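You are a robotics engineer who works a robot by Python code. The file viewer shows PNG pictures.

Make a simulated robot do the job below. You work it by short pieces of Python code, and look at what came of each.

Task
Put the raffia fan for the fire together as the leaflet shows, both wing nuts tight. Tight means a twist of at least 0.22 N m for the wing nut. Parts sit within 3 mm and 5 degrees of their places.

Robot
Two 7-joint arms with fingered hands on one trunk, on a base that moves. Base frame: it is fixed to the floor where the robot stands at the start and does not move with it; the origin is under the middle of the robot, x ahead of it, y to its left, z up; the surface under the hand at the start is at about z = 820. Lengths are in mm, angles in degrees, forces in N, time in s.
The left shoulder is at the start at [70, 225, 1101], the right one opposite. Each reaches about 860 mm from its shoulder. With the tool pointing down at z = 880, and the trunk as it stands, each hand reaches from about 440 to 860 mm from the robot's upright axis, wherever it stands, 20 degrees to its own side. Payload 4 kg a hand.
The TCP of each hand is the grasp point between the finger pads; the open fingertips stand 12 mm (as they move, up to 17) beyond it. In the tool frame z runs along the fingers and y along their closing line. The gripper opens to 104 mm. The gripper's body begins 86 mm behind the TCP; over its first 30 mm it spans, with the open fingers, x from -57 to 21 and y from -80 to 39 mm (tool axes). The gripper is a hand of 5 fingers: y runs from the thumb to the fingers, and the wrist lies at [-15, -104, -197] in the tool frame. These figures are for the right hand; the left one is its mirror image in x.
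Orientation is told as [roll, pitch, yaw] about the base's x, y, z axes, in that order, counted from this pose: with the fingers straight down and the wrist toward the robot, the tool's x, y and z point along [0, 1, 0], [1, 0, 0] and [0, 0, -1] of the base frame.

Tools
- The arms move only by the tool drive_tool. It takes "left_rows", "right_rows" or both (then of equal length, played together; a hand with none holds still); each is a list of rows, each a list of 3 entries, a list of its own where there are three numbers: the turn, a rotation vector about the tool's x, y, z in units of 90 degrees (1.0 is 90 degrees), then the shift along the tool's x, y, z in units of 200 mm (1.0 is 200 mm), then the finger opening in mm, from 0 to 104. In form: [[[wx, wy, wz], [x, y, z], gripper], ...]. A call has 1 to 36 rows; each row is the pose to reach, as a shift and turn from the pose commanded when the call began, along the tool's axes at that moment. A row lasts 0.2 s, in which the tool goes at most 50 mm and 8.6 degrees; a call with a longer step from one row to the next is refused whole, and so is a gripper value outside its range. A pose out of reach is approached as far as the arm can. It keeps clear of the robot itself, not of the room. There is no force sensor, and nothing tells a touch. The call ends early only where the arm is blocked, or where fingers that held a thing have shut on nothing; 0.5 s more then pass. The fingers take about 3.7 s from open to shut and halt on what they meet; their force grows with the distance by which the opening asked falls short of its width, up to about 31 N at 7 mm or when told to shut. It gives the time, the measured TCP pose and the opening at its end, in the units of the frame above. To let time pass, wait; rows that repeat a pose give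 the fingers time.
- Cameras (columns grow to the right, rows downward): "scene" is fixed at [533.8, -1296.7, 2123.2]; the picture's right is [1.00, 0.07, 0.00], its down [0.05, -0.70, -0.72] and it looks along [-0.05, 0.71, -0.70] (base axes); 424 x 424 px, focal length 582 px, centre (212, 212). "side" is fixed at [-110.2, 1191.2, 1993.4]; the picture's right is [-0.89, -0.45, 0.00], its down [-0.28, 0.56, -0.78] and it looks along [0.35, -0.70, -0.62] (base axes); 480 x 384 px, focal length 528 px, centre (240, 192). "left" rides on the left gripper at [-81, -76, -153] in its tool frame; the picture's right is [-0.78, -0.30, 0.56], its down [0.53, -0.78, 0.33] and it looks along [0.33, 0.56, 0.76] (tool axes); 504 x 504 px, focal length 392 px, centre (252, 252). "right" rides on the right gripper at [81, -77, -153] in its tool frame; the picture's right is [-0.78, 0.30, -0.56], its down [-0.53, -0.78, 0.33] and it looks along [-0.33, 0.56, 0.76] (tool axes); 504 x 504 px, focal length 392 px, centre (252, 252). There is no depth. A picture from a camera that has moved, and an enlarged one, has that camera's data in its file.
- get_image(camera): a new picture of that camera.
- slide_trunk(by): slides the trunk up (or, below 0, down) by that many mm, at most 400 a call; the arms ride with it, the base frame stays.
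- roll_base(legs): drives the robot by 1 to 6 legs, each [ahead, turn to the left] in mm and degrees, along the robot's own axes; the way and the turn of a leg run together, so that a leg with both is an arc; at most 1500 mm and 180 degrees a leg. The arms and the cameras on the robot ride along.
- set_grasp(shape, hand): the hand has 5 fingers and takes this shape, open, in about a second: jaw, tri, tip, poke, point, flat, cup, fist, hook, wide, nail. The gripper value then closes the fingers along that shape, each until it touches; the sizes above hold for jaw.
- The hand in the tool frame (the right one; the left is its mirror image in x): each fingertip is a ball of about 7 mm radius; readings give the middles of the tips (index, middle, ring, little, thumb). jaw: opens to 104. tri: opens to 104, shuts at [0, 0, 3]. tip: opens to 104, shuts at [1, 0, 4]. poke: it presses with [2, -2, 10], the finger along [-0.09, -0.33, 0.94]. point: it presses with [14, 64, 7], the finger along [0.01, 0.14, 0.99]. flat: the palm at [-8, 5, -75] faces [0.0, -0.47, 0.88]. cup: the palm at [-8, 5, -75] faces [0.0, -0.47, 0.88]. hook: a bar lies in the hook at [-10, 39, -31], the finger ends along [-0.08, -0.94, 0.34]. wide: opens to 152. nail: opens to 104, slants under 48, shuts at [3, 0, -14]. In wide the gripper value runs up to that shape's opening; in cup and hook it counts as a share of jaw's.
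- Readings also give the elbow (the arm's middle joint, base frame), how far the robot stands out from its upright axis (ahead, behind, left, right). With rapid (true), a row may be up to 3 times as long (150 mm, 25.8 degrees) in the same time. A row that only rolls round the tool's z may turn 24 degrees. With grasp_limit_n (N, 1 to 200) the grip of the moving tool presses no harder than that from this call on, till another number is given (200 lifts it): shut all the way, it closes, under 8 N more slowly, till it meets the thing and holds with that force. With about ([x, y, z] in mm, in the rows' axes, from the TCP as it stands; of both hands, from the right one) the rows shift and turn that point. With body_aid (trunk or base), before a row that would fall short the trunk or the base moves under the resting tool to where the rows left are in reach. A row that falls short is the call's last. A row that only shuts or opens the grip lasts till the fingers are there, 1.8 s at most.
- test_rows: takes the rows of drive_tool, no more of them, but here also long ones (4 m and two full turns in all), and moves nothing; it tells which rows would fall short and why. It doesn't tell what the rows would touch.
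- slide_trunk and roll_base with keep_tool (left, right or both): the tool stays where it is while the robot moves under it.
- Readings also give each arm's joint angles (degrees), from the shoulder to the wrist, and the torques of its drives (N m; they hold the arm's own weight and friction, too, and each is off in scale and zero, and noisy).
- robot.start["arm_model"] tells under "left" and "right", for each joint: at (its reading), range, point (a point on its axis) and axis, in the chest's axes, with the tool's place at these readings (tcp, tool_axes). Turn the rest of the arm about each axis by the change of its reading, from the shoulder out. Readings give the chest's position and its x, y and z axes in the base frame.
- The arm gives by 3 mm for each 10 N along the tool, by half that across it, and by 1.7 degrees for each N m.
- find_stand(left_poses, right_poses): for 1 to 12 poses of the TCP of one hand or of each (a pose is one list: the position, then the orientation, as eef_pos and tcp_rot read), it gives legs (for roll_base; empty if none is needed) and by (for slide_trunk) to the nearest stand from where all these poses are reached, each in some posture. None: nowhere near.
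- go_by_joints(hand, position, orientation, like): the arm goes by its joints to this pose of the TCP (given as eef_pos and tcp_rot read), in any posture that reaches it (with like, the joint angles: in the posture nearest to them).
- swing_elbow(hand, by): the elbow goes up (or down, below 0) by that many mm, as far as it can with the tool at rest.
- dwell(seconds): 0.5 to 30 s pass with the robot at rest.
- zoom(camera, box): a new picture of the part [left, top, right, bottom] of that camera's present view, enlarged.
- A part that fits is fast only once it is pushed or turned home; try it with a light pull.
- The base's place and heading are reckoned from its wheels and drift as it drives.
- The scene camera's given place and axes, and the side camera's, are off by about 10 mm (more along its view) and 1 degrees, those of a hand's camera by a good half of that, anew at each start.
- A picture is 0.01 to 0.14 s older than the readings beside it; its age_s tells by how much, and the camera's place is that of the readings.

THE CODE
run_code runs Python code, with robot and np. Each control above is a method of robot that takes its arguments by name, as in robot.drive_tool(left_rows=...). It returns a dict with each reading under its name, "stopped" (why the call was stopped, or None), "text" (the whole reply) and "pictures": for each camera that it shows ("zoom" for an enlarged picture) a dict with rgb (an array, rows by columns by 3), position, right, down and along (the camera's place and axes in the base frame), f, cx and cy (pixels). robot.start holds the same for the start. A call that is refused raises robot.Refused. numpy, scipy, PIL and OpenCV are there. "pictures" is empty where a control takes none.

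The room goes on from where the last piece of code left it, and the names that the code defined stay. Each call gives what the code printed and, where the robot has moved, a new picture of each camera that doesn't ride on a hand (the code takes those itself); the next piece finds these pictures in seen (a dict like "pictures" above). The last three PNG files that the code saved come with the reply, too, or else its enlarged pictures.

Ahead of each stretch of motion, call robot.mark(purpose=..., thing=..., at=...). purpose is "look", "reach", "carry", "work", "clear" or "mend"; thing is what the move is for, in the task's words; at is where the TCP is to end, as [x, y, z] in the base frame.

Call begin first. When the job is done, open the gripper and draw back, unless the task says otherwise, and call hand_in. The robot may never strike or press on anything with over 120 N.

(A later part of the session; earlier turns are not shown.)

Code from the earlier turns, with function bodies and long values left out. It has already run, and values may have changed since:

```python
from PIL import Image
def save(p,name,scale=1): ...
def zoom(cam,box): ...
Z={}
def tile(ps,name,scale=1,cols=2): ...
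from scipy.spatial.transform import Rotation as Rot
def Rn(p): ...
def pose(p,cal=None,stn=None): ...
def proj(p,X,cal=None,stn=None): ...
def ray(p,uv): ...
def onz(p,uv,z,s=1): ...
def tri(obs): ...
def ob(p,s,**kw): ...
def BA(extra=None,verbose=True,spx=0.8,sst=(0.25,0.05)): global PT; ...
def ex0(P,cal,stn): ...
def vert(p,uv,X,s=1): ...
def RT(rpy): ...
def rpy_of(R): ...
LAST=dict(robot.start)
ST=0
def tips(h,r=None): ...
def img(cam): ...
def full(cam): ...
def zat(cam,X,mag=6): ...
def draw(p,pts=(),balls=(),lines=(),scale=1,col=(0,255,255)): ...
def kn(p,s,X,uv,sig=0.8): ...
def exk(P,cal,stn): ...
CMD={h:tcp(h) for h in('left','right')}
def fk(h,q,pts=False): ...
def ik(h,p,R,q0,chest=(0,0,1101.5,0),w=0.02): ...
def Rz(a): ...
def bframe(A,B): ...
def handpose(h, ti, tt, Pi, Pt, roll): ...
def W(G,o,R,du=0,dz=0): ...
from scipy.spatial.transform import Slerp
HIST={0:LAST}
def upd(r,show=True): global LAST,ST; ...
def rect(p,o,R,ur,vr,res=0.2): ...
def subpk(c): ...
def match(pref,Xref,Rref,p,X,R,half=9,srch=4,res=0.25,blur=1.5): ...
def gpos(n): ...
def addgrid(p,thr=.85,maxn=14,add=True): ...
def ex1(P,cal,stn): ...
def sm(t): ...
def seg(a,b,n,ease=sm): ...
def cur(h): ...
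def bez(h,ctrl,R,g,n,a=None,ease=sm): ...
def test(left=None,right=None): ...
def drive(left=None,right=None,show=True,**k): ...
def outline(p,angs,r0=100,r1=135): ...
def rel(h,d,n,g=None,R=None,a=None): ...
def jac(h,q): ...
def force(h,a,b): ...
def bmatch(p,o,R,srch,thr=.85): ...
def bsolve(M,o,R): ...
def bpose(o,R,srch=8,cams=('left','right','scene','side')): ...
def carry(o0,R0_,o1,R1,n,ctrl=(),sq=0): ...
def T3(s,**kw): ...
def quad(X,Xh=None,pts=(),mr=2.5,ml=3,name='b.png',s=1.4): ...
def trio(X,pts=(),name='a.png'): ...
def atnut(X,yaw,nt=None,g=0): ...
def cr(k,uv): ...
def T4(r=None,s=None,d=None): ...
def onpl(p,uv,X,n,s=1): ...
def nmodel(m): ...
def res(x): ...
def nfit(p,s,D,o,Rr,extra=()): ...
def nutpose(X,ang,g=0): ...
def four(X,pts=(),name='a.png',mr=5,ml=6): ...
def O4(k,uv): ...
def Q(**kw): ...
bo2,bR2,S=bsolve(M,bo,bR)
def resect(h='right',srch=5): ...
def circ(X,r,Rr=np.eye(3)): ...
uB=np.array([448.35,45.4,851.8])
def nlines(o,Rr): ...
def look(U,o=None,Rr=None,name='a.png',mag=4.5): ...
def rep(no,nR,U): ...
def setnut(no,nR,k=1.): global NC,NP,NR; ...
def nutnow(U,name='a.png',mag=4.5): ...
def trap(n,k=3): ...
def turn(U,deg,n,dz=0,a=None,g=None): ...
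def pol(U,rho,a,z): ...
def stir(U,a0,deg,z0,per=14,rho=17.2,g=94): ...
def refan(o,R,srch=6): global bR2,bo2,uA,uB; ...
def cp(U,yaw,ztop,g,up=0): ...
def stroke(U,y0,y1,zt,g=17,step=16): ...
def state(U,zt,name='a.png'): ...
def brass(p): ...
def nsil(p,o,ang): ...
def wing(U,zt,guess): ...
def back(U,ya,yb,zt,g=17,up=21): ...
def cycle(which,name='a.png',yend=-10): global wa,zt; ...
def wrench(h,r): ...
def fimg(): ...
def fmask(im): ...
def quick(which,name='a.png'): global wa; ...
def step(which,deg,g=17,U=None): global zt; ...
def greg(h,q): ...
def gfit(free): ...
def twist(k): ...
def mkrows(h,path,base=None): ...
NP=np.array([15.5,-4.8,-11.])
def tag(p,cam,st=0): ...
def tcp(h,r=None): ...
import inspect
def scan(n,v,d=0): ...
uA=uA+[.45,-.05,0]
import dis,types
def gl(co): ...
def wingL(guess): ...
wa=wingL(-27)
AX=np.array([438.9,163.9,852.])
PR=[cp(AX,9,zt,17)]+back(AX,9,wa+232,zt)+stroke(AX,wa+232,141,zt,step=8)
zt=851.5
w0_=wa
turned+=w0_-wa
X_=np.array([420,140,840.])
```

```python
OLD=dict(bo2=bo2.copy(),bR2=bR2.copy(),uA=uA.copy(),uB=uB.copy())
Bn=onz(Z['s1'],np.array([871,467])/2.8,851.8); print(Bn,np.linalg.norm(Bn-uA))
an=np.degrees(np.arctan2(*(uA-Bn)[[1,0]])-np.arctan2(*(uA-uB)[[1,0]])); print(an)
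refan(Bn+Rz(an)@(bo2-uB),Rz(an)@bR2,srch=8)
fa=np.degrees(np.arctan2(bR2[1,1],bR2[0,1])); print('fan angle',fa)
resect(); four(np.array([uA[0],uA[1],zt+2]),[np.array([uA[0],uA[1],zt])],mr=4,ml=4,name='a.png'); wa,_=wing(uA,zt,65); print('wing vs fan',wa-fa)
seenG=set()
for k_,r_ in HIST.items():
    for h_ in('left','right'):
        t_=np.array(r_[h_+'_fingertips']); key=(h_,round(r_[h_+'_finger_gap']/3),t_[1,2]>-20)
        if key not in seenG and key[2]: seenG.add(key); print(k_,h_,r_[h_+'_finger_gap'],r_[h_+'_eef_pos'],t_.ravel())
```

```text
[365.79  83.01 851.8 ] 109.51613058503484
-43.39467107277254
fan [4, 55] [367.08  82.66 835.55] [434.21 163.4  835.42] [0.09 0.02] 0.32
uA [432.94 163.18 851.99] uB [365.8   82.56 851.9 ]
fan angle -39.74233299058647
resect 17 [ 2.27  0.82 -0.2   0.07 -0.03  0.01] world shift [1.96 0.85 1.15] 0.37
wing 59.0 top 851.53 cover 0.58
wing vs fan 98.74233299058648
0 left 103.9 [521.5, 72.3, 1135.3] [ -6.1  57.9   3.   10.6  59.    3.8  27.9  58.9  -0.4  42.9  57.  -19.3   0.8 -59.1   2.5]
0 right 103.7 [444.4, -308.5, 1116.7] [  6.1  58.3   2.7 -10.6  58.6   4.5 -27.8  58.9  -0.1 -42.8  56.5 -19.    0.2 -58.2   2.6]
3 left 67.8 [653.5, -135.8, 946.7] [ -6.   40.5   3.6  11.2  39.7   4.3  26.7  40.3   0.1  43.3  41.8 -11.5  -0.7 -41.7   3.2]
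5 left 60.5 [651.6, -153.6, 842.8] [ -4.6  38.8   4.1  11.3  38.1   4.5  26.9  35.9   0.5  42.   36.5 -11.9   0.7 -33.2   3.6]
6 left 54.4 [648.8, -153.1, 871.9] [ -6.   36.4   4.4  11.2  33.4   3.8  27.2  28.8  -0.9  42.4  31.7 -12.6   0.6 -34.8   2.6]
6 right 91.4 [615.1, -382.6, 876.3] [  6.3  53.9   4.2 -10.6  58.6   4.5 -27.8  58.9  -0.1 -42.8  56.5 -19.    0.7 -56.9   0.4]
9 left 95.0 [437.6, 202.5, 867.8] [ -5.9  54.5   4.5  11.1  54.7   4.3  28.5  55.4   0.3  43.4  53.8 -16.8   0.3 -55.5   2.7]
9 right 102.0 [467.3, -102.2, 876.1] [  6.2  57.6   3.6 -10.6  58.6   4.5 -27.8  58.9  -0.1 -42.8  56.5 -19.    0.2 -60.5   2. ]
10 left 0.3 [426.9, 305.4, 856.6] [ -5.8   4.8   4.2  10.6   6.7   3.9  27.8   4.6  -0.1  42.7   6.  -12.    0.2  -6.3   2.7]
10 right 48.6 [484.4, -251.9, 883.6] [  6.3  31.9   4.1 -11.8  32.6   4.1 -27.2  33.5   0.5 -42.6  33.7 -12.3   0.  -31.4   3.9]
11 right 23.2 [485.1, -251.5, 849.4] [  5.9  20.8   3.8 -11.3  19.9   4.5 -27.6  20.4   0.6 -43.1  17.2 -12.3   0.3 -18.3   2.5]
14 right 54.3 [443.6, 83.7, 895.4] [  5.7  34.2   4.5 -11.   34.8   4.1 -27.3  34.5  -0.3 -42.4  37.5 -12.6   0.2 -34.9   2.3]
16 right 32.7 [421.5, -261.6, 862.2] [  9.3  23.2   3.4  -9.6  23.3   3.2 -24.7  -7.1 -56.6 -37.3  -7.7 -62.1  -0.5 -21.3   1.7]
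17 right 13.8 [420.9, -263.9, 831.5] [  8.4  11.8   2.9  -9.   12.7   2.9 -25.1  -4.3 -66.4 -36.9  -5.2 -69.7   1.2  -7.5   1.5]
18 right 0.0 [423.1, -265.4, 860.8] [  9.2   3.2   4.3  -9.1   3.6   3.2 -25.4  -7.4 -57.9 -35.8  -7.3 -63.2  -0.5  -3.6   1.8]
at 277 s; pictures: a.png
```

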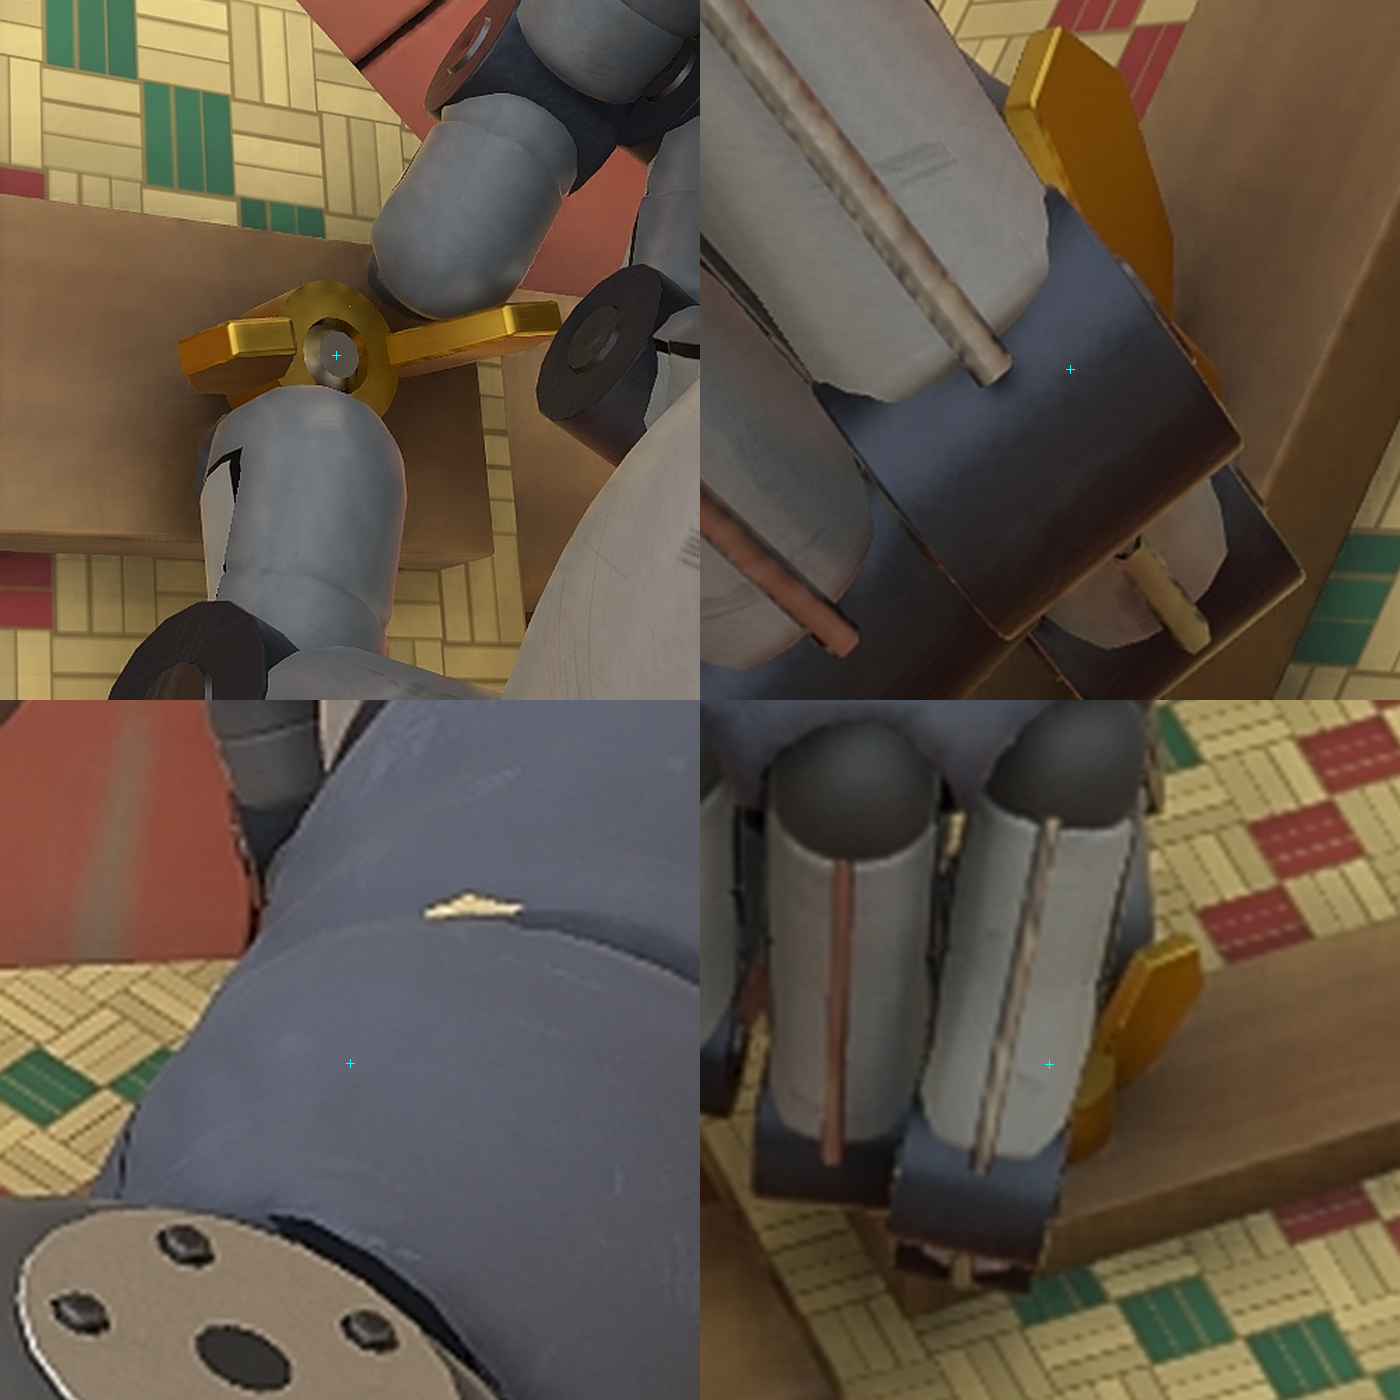

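```python
print(NP)
ims_=[]
for a_ in(62,67,72):
    ims_.append(draw(Z['r'],lines=nlines(np.array([uA[0],uA[1],851.5]),Rz(a_)),scale=2.4)[400:800,250:1000])
Image.fromarray(np.vstack(ims_)).save('a.png')
ex_=(uA-uB)/np.linalg.norm(uA-uB); ey_=np.cross([0,0,1],ex_)
loc=lambda X:np.array([(X-uA)@ex_,(X-uA)@ey_,X[2]])
print('handle end (side)',loc(onz(Z['s1'],[138,697],832,2.8)),loc(onz(Z['s1'],[163,752],832,2.8)))
print('handle end (scene)',loc(onz(Z['s2'],[852,349],832,2.5)),loc(onz(Z['s2'],[803,317],832,2.5)))
HB=lambda z,w=18,e=170:np.array([uA+ex_*a+ey_*b+[0,0,z-uA[2]] for a,b in((25,w),(e,w),(e,-w),(25,-w))])
Image.fromarray(draw(full('left'),lines=[HB(832),HB(820)],scale=2.2)).save('b.png')
print(np.array(robot.start['arm_model']['left']['range']))
```

```text
[ 15.4   -5.06 -10.94]
handle end (side) [178.34 -11.67 832.  ] [178.31  17.2  832.  ]
handle end (scene) [175.09 -17.38 832.  ] [176.72  14.48 832.  ]
[[ -66.  170.]
 [ -23.  147.]
 [-147.  147.]
 [   2.  144.]
 [-164.  164.]
 [-115.  115.]
 [-172.  172.]]
at 277 s; pictures: a.png, b.png
```

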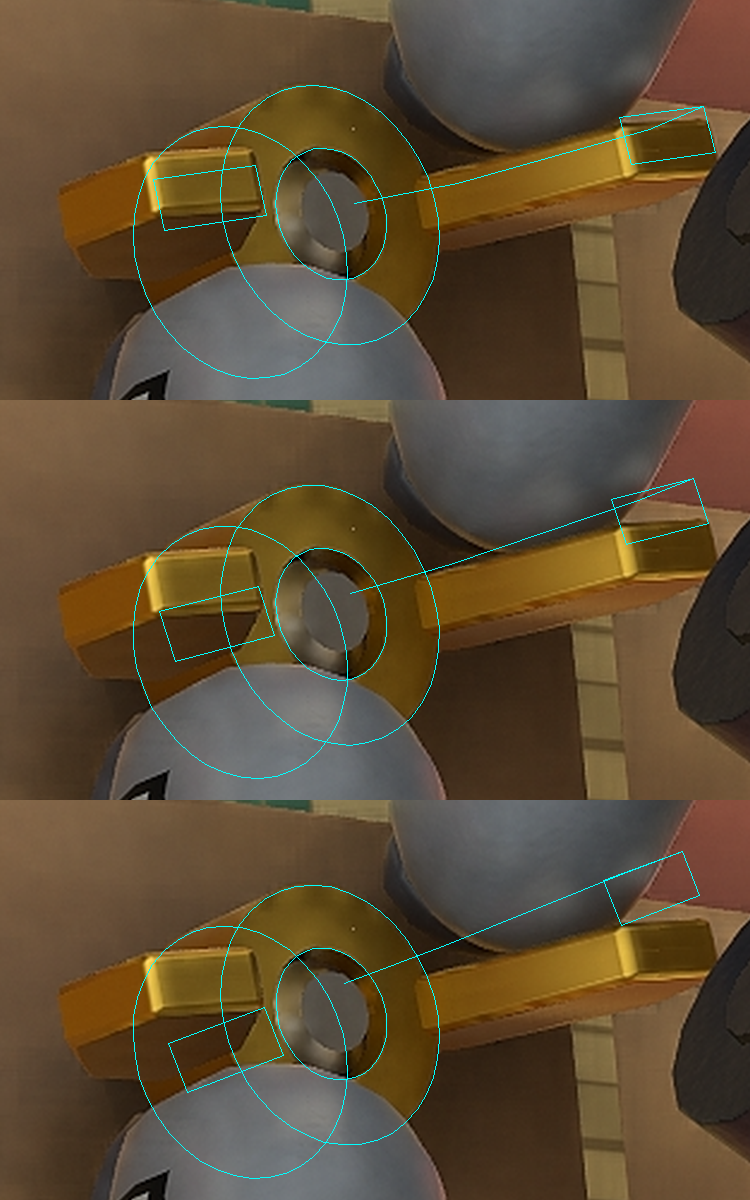

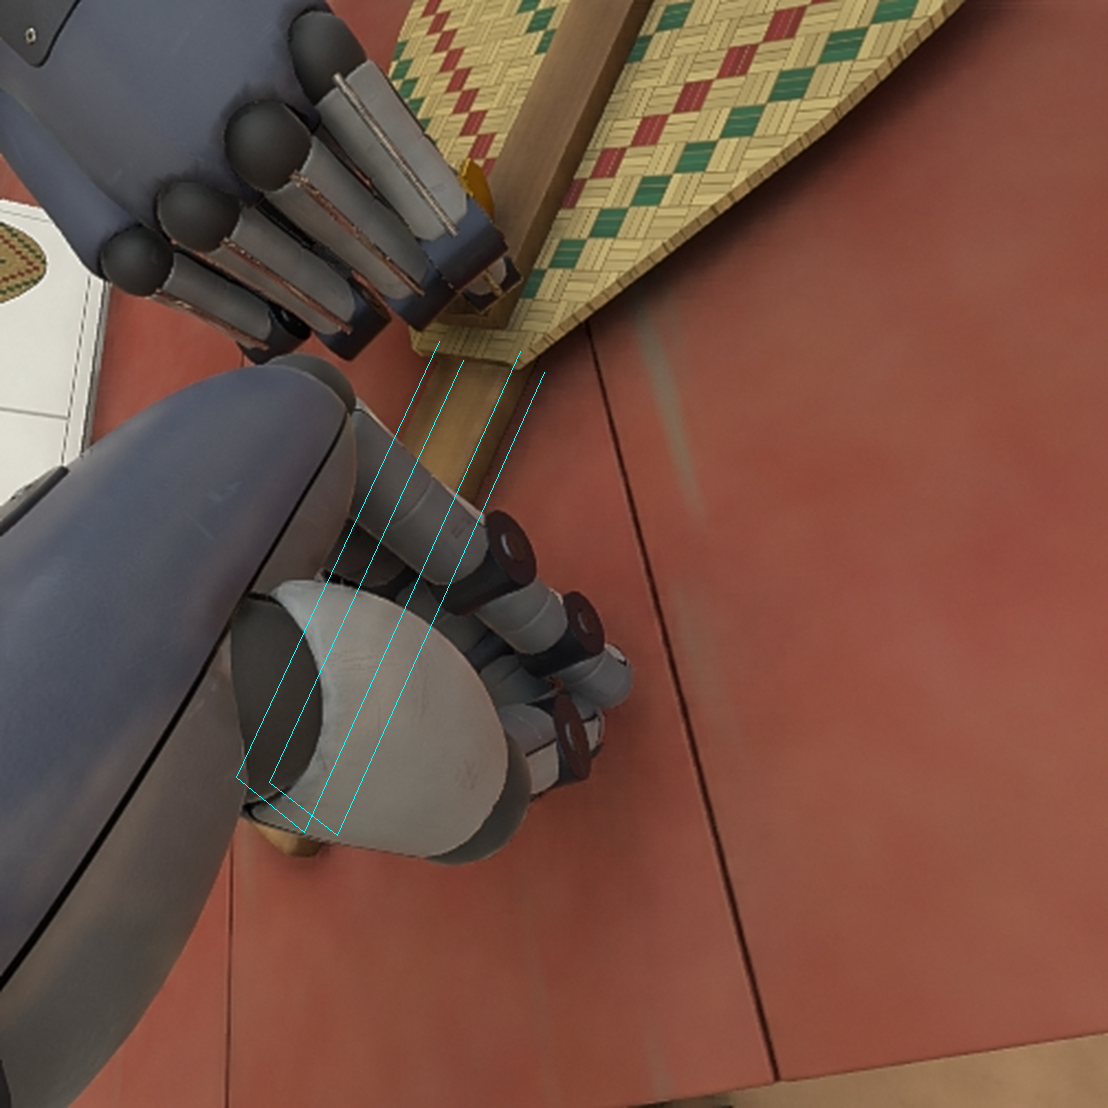

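```python
CMD['left']=(tcp('left')[0]-[.4,.3,0],CMD['left'][1])
Rg=RT([0,0,fa])@Rot.from_rotvec([-2,0,0],degrees=True).as_matrix(); print('thumb dz',(Rg@[0,-24,0])[2])
Gp=np.array([*(uA+125*ex_)[:2],834.5])
aL=cur('left'); aR=cur('right'); N_=20
hv=(Gp+[0,0,20],Rg,62)
PL=rel('left',[2,-1,10],2,g=14); PL+=seg(PL[-1],hv,11); PL=[(p_,R_,min(62,7*(i_+1))) for i_,(p_,R_,g_) in enumerate(PL)]
PL+=seg(PL[-1],(Gp,Rg,62),4)
PR=[(aR[0],aR[1],27),(aR[0]+[0,0,1],aR[1],27),(aR[0]+[0,0,9],aR[1],27),(aR[0]+[0,0,24],aR[1],27)]
E_=np.array([400,-230,970.]); c0,c1=PR[-1][0],PR[-1][0]+[0,-10,85]
for i_,s_ in enumerate(trap(14,3)[1:]):
    PR.append(((1-s_)**2*c0+2*s_*(1-s_)*c1+s_*s_*E_,RT([0,0,116-66*s_]),min(104,27+6.5*(i_+1))))
print(len(PL),len(PR),max(np.linalg.norm(PR[i_+1][0]-PR[i_][0]) for i_ in range(len(PR)-1)))
for l_,r_ in zip(PL,PR): print(np.round(l_[0]),round(rpy_of(l_[1])[2]),l_[2],'|',np.round(r_[0]),round(rpy_of(r_[1])[2]),r_[2])
test(left=PL,right=PR)
A1=np.array([434,170,0.]); dA=A1-[uA[0],uA[1],0]
def swing(a_,n=14):
    c_=np.array([uA[0],uA[1],0.]); dg=2-fa
    return [(c_+Rz(dg*s)@(a_[0]-c_)+dA*s,Rz(dg*s)@a_[1],a_[2]) for s in trap(n,4)]
S_=swing(PL[-1]); test(left=PL+S_,right=PR+[PR[-1]]*len(S_))
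print(HIST[9]['left_eef_pos'],HIST[10]['left_eef_pos'],HIST[29]['right_eef_pos'])
```

```text
thumb dz -0.8375879208600232
17 17 56.85821876904497
[434. 303. 847.] -80 7 | [440. 165. 842.] 116 27
[435. 302. 852.] -80 14 | [440. 165. 843.] 116 27
[437. 301. 852.] -80 21 | [440. 165. 851.] 116 27
[442. 298. 852.] -77 28 | [440. 165. 866.] 116 27
[449. 294. 853.] -73 35 | [440. 161. 879.] 110 33.5
[458. 289. 853.] -68 42 | [439. 151. 892.] 105 40.0
[469. 284. 853.] -63 49 | [438. 137. 904.] 100 46.5
[479. 278. 853.] -57 56 | [436. 117. 915.] 94 53.0
[489. 272. 854.] -52 62 | [433.  92. 925.] 88 59.5
[499. 267. 854.] -47 62 | [430.  61. 934.] 83 66.0
[506. 263. 854.] -43 62 | [427.  26. 942.] 78 72.5
[511. 260. 854.] -41 62 | [422. -15. 950.] 72 79.0
[513. 259. 854.] -40 62 | [418. -61. 956.] 66 85.5
[513. 259. 851.] -40 62.0 | [ 412. -112.  962.] 61 92.0
[513. 259. 844.] -40 62.0 | [ 406. -168.  966.] 56 98.5
[513. 259. 838.] -40 62.0 | [ 402. -209.  969.] 52 104
[513. 259. 834.] -40 62.0 | [ 400. -230.  970.] 50 104
every row is in reach
every row is in reach
[437.6, 202.5, 867.8] [426.9, 305.4, 856.6] [451.2, 61.8, 844.5]
at 277 s; pictures: scene, side
```

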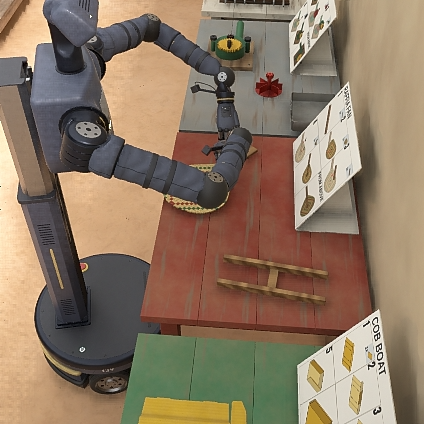

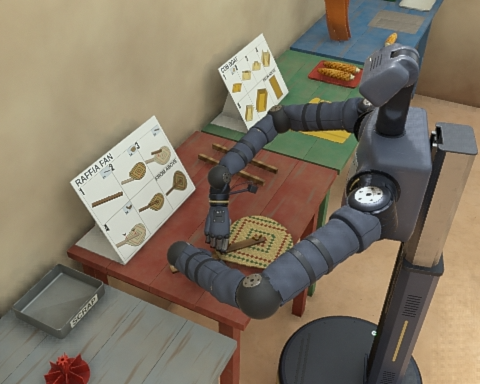

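```python
PR=PR[:4]; tt=np.linspace(0,1,300)[:,None]; Cv=(1-tt)**2*c0+2*tt*(1-tt)*c1+tt*tt*E_; Ls=np.r_[0,np.cumsum(np.linalg.norm(np.diff(Cv,axis=0),axis=1))]
v_=np.array([2,2.6,3,3,3,3,3,3,3,3,2.6,1.7,.7])
for i_,s_ in enumerate(np.cumsum(v_)/v_.sum()):
    PR.append((np.array([np.interp(s_*Ls[-1],Ls,Cv[:,j_]) for j_ in range(3)]),RT([0,0,116-66*s_]),min(104,27+6.5*(i_+1))))
A1=np.array([440,153,0.]); dA=A1-[uA[0],uA[1],0]
def swing(a_,n=13):
    c_=np.array([uA[0],uA[1],0.]); dg=4-fa
    return [(c_+Rz(dg*s)@(a_[0]-c_)+dA*s,Rz(dg*s)@a_[1],a_[2]) for s in trap(n,4)]
S_=swing(PL[-1]); test(left=PL+S_,right=PR+[PR[-1]]*len(S_))
robot.mark(purpose='mend',thing='raffia fan',at=list(map(float,Gp)))
r=drive(left=PL,right=PR); print(tips('left')); print(force('left',HIST[77],LAST))
refan(bo2,bR2); fa=np.degrees(np.arctan2(bR2[1,1],bR2[0,1])); print('fan angle',fa)
ex_=(uA-uB)/np.linalg.norm(uA-uB); ey_=np.cross([0,0,1],ex_); print([loc(t_) for t_ in tips('left')])
four(Gp,[],mr=2,ml=1.6,name='a.png')
Image.fromarray(np.hstack([draw(zat('scene',(uA+uB)/2,6),scale=2.2)[:900],draw(zat('side',(uA+uB)/2,6),scale=2.35)[:900]])).save('b.png')
```

```text
every row is in reach
t 281.0 stopped None chest [0.8, -0.6, 1214.8] ST 78
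left [511.7, 263.7, 835.6] [-0.1, -2.4, -39.3] gap 64.0 err [0.85 0.38 1.1 ] [-0.33 -0.24 -0.02] q [  80.   43. -110.   92.   83.  -25.   -2.]
right [399.4, -227.3, 969.0] [0.1, -0.3, 50.5] gap 98.1 err [-2.43 -0.48 -1.  ] [ 0.29 -0.12  0.04] q [ 81. 107. -95. 140.  84. -42.  -4.]
[[539.58 230.99 833.2 ]
 [549.79 243.69 832.66]
 [560.81 256.   837.46]
 [571.9  267.62 849.59]
 [484.33 284.24 830.09]]
[ 2.54 -2.12 -0.66]
fan [40, 30] [366.97  82.72 835.76] [433.99 163.55 835.65] [ 0.13 -0.03] 0.24
uA [432.74 163.32 852.22] uB [365.7   82.61 852.11]
fan angle -39.667077545865325
[array([120.3 , -38.95, 833.2 ]), array([136.6 , -38.69, 832.66]), array([153.11, -39.3 , 837.46]), array([169.15, -40.4 , 849.59]), array([125.96,  37.58, 830.09])]
at 281 s; pictures: scene, side, a.png
```

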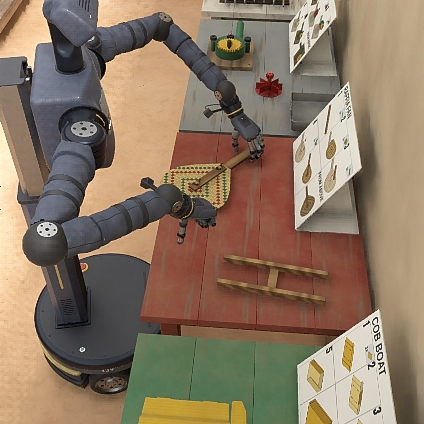

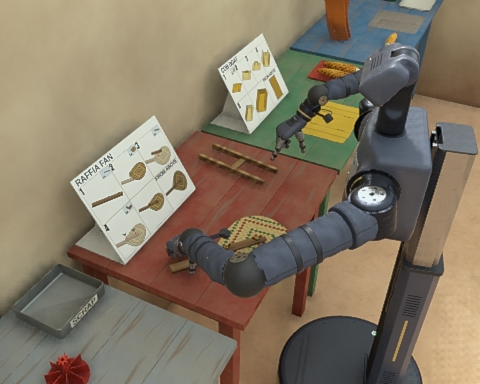

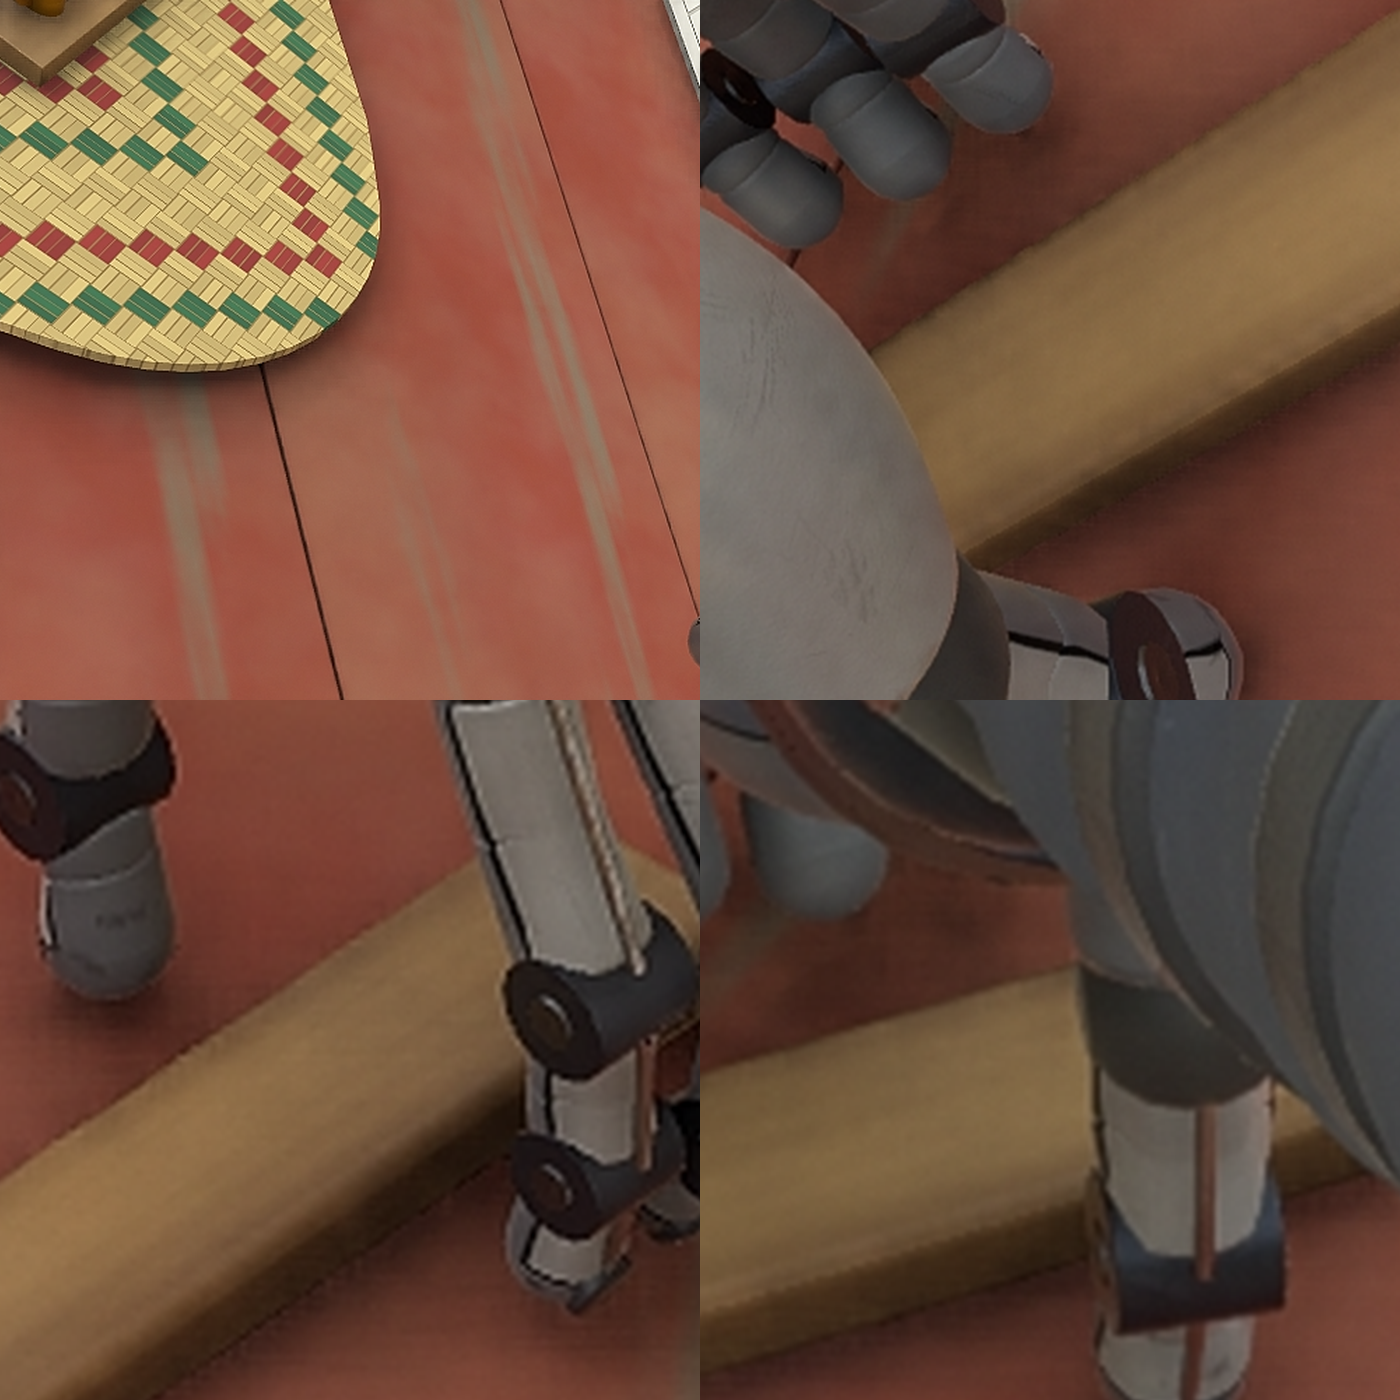

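```python
Rg2=RT([0,0,fa])@Rot.from_rotvec([-1,0,0],degrees=True).as_matrix()
PL=rel('left',[-.4,.4,-3.3],2,g=48,R=Rg2); PL.append((PL[-1][0],Rg2,25))
robot.mark(purpose='mend',thing='raffia fan',at=list(map(float,PL[-1][0])))
r0=LAST; r=drive(left=PL,grasp_limit_n=18); print([loc(t_) for t_ in tips('left')],force('left',r0,LAST))
tz=tips('left')[[0,1,4],2]
if not r['stopped'] and 27<r['left_finger_gap']<39 and tz.max()<832:
    S_=swing(cur('left')); robot.mark(purpose='mend',thing='raffia fan',at=list(map(float,S_[-1][0])))
    dg=4-fa; r=drive(left=S_)
    try:
        refan(uA+dA+Rz(dg)@(bo2-uA),Rz(dg)@bR2,srch=10); fa=np.degrees(np.arctan2(bR2[1,1],bR2[0,1])); print('fan angle',fa)
    except Exception as e_: print('no fit',e_)
Image.fromarray(draw(zat('scene',np.array([440,120,840.]),4),scale=2.6)).save('a.png')
Image.fromarray(draw(full('left'),scale=2)).save('b.png')
```

```text
t 282.9 stopped None chest [0.8, -0.6, 1214.8] ST 79
left [511.9, 264.1, 832.8] [0.0, -1.2, -39.3] gap 26.8 err [1.45 0.37 1.6 ] [-0.13 -0.15 -0.09] q [  81.   43. -110.   92.   84.  -26.   -3.]
right [399.8, -227.2, 968.6] [0.1, -0.4, 50.7] gap 98.1 err [-2.03 -0.38 -1.4 ] [ 0.37 -0.18  0.24] q [ 81. 107. -95. 140.  84. -42.  -4.]
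[array([119.56, -19.6 , 829.29]), array([137.25, -21.11, 829.23]), array([152.76, -20.47, 832.01]), array([169.27, -17.81, 844.76]), array([126.69,  21.31, 829.24])] [ 0.07  1.16 -0.06]
at 283 s; pictures: scene, side, a.png, b.png
```

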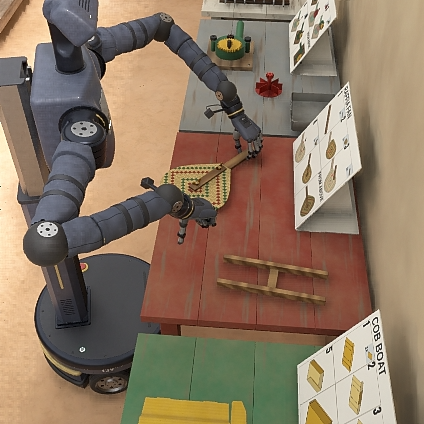

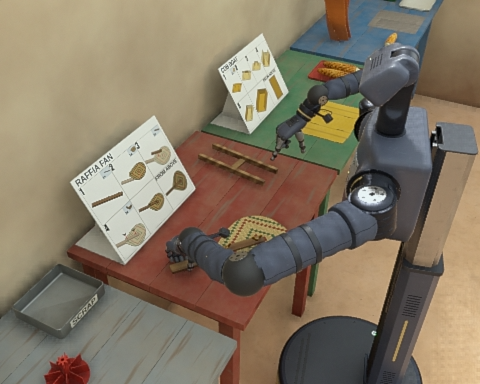

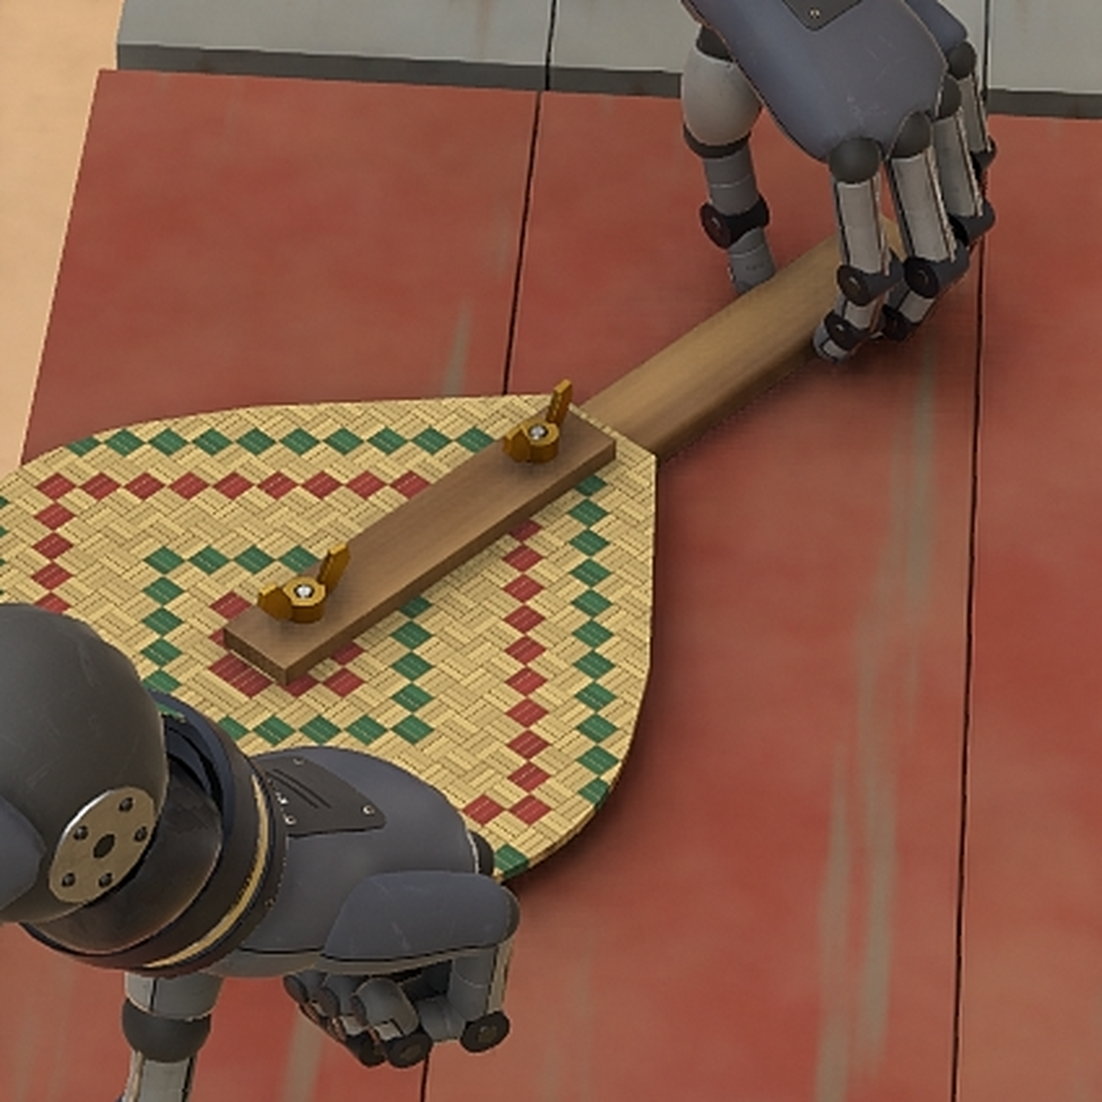

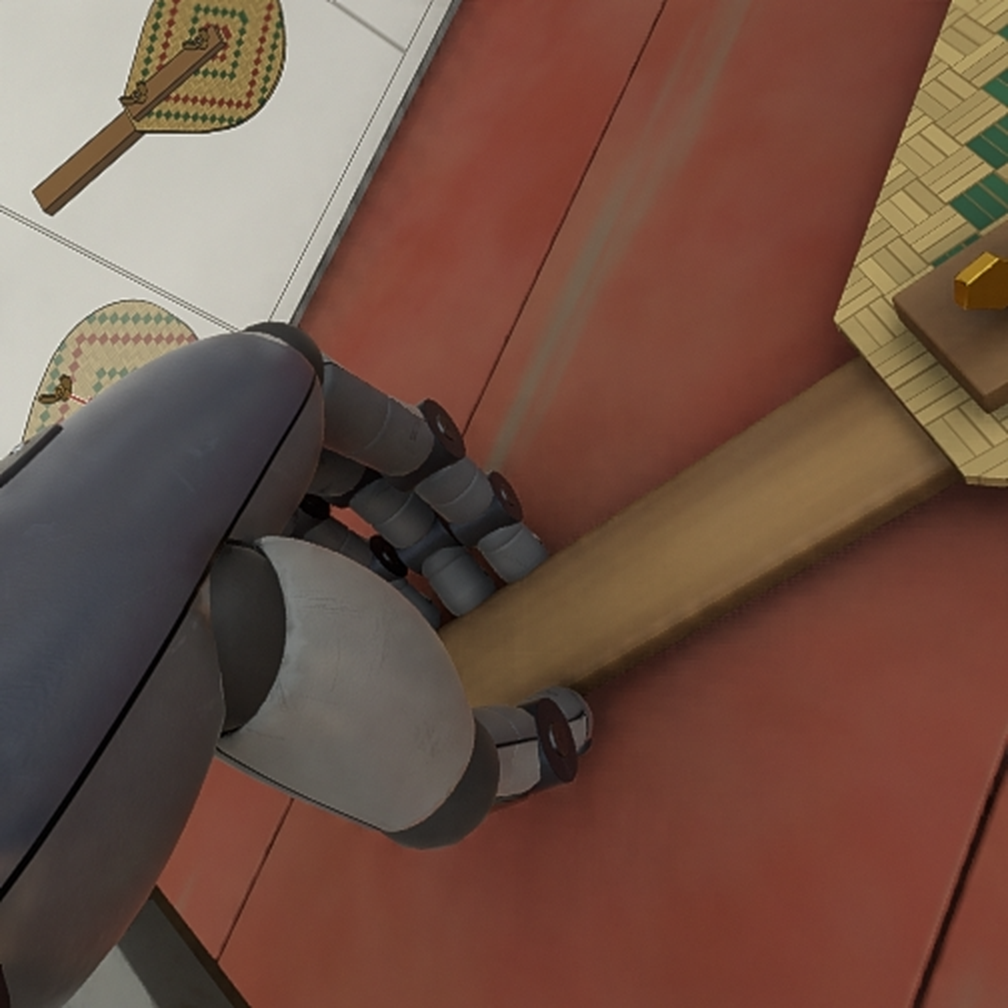

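```python
a_=cur('left'); S_=swing((a_[0],a_[1],22)); robot.mark(purpose='mend',thing='raffia fan',at=list(map(float,S_[-1][0])))
dg=4-fa; r0=LAST; r=drive(left=S_)
try:
    refan(uA+dA+Rz(dg)@(bo2-uA),Rz(dg)@bR2,srch=10); fa=np.degrees(np.arctan2(bR2[1,1],bR2[0,1])); print('fan angle',fa)
except Exception as e_: print('no fit',e_)
print(tips('left'))
Image.fromarray(draw(zat('scene',np.array([440,120,840.]),4),scale=2.6)).save('a.png')
```

```text
t 285.8 stopped None chest [-0.8, -0.2, 1211.9] ST 80
left [430.7, 280.7, 832.4] [-0.4, -1.3, 4.3] gap 26.2 err [ 1.91 -0.65  1.2 ] [-0.38 -0.33 -0.17] q [ 64.  53. -96. 118.  25. -60.  76.]
right [399.7, -227.3, 968.6] [0.1, -0.4, 50.7] gap 98.1 err [-2.13 -0.48 -1.4 ] [ 0.37 -0.18  0.24] q [ 81. 107. -95. 140.  84. -42.  -4.]
fan [9, 4] [441.63  50.93 836.99] [430.09 155.2  832.56] [2.28 2.68] 2.28
uA [430.02 154.89 849.18] uB [441.45  50.69 853.39]
fan angle 6.2039137885285
[[452.22 271.81 828.97]
 [452.53 289.57 828.78]
 [452.33 306.22 832.49]
 [447.04 321.38 844.09]
 [411.12 277.67 829.19]]
at 286 s; pictures: scene, side, a.png
```

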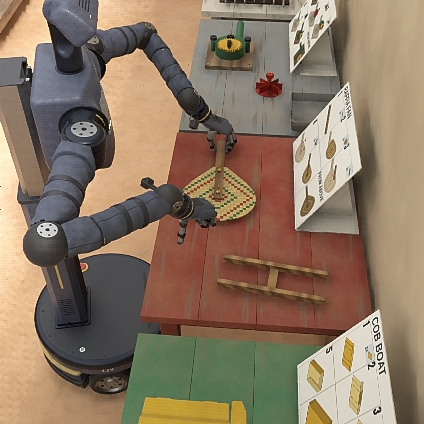

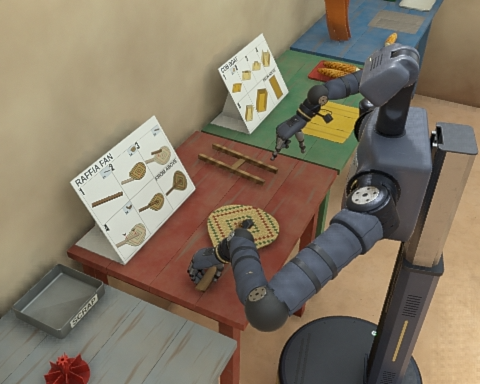

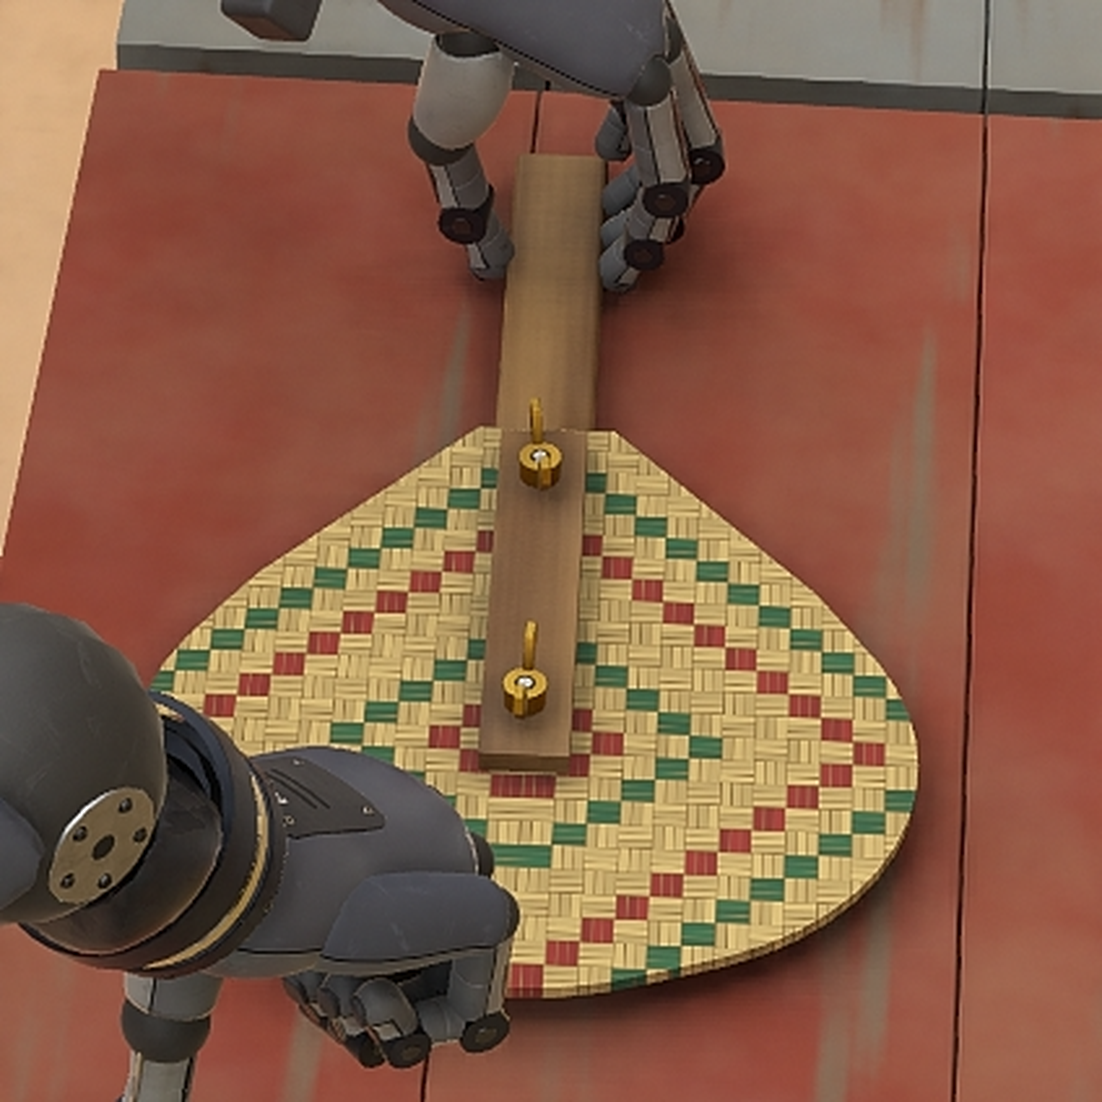

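```python
a_=cur('left'); PL=[(a_[0],a_[1],44)]
c0,c1,E_=a_[0],a_[0]+[0,0,110],np.array([410,350,975.])
Sl=Slerp([0,1],Rot.from_matrix([a_[1],RT([0,0,-5])]))
for i_,s_ in enumerate(trap(10,3)):
    PL.append(((1-s_)**2*c0+2*s_*(1-s_)*c1+s_*s_*E_,Sl(min(1,s_*s_)).as_matrix(),min(104,44+7*(i_+1))))
test(left=PL)
robot.mark(purpose='clear',thing='raffia fan',at=list(map(float,E_)))
r=drive(left=PL)
pc=zat('scene',np.array([440,120,840.]),4)
An=onz(pc,[540,457],852,2.6); Bn=onz(pc,[525,683],852,2.6); print(An,Bn)
bo2,bR2,uA,uB=[OLD[k_].copy() for k_ in('bo2','bR2','uA','uB')]
an=np.degrees(np.arctan2(*(An-Bn)[[1,0]])-np.arctan2(*(uA-uB)[[1,0]]))
refan(Bn+Rz(an)@(bo2-uB),Rz(an)@bR2,srch=8); fa=np.degrees(np.arctan2(bR2[1,1],bR2[0,1])); print('fan angle',fa)
Image.fromarray(draw(zat('scene',(uA+uB)/2,6),scale=2.6)).save('a.png')
Image.fromarray(draw(zat('side',(uA+uB)/2,6),scale=2.6)).save('b.png')
Image.fromarray(np.vstack([np.hstack([robot.start['pictures'][c_]['rgb'][:384,:424] if c_=='side' else robot.start['pictures'][c_]['rgb'],full(c_)['rgb'][:384,:424] if c_=='side' else full(c_)['rgb']]) for c_ in('scene','side')])).resize((1484,1414)).save('c.png')
```

```text
every row is in reach
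t 289.3 stopped None chest [0.2, 0.1, 1213.7] ST 81
left [405.3, 352.8, 975.0] [-0.5, -0.1, -4.2] gap 103.8 err [-1.9  -0.45 -0.  ] [-0.51 -0.06  0.34] q [ 81.  72. -88. 126.  59. -57.  44.]
right [399.7, -227.2, 968.6] [0.1, -0.4, 50.7] gap 98.1 err [-2.13 -0.38 -1.4 ] [ 0.37 -0.18  0.24] q [ 81. 107. -95. 140.  84. -42.  -4.]
[434.01 150.9  852.  ] [437.05  46.3  852.  ]
fan [44, 20] [437.97  48.02 835.66] [435.38 152.99 835.7 ] [ 0.11 -0.02] 0.21
uA [434.58 151.97 852.27] uB [437.09  47.09 852.01]
fan angle 1.4143011152636191
at 289 s; pictures: scene, side, a.png, b.png, c.png
```

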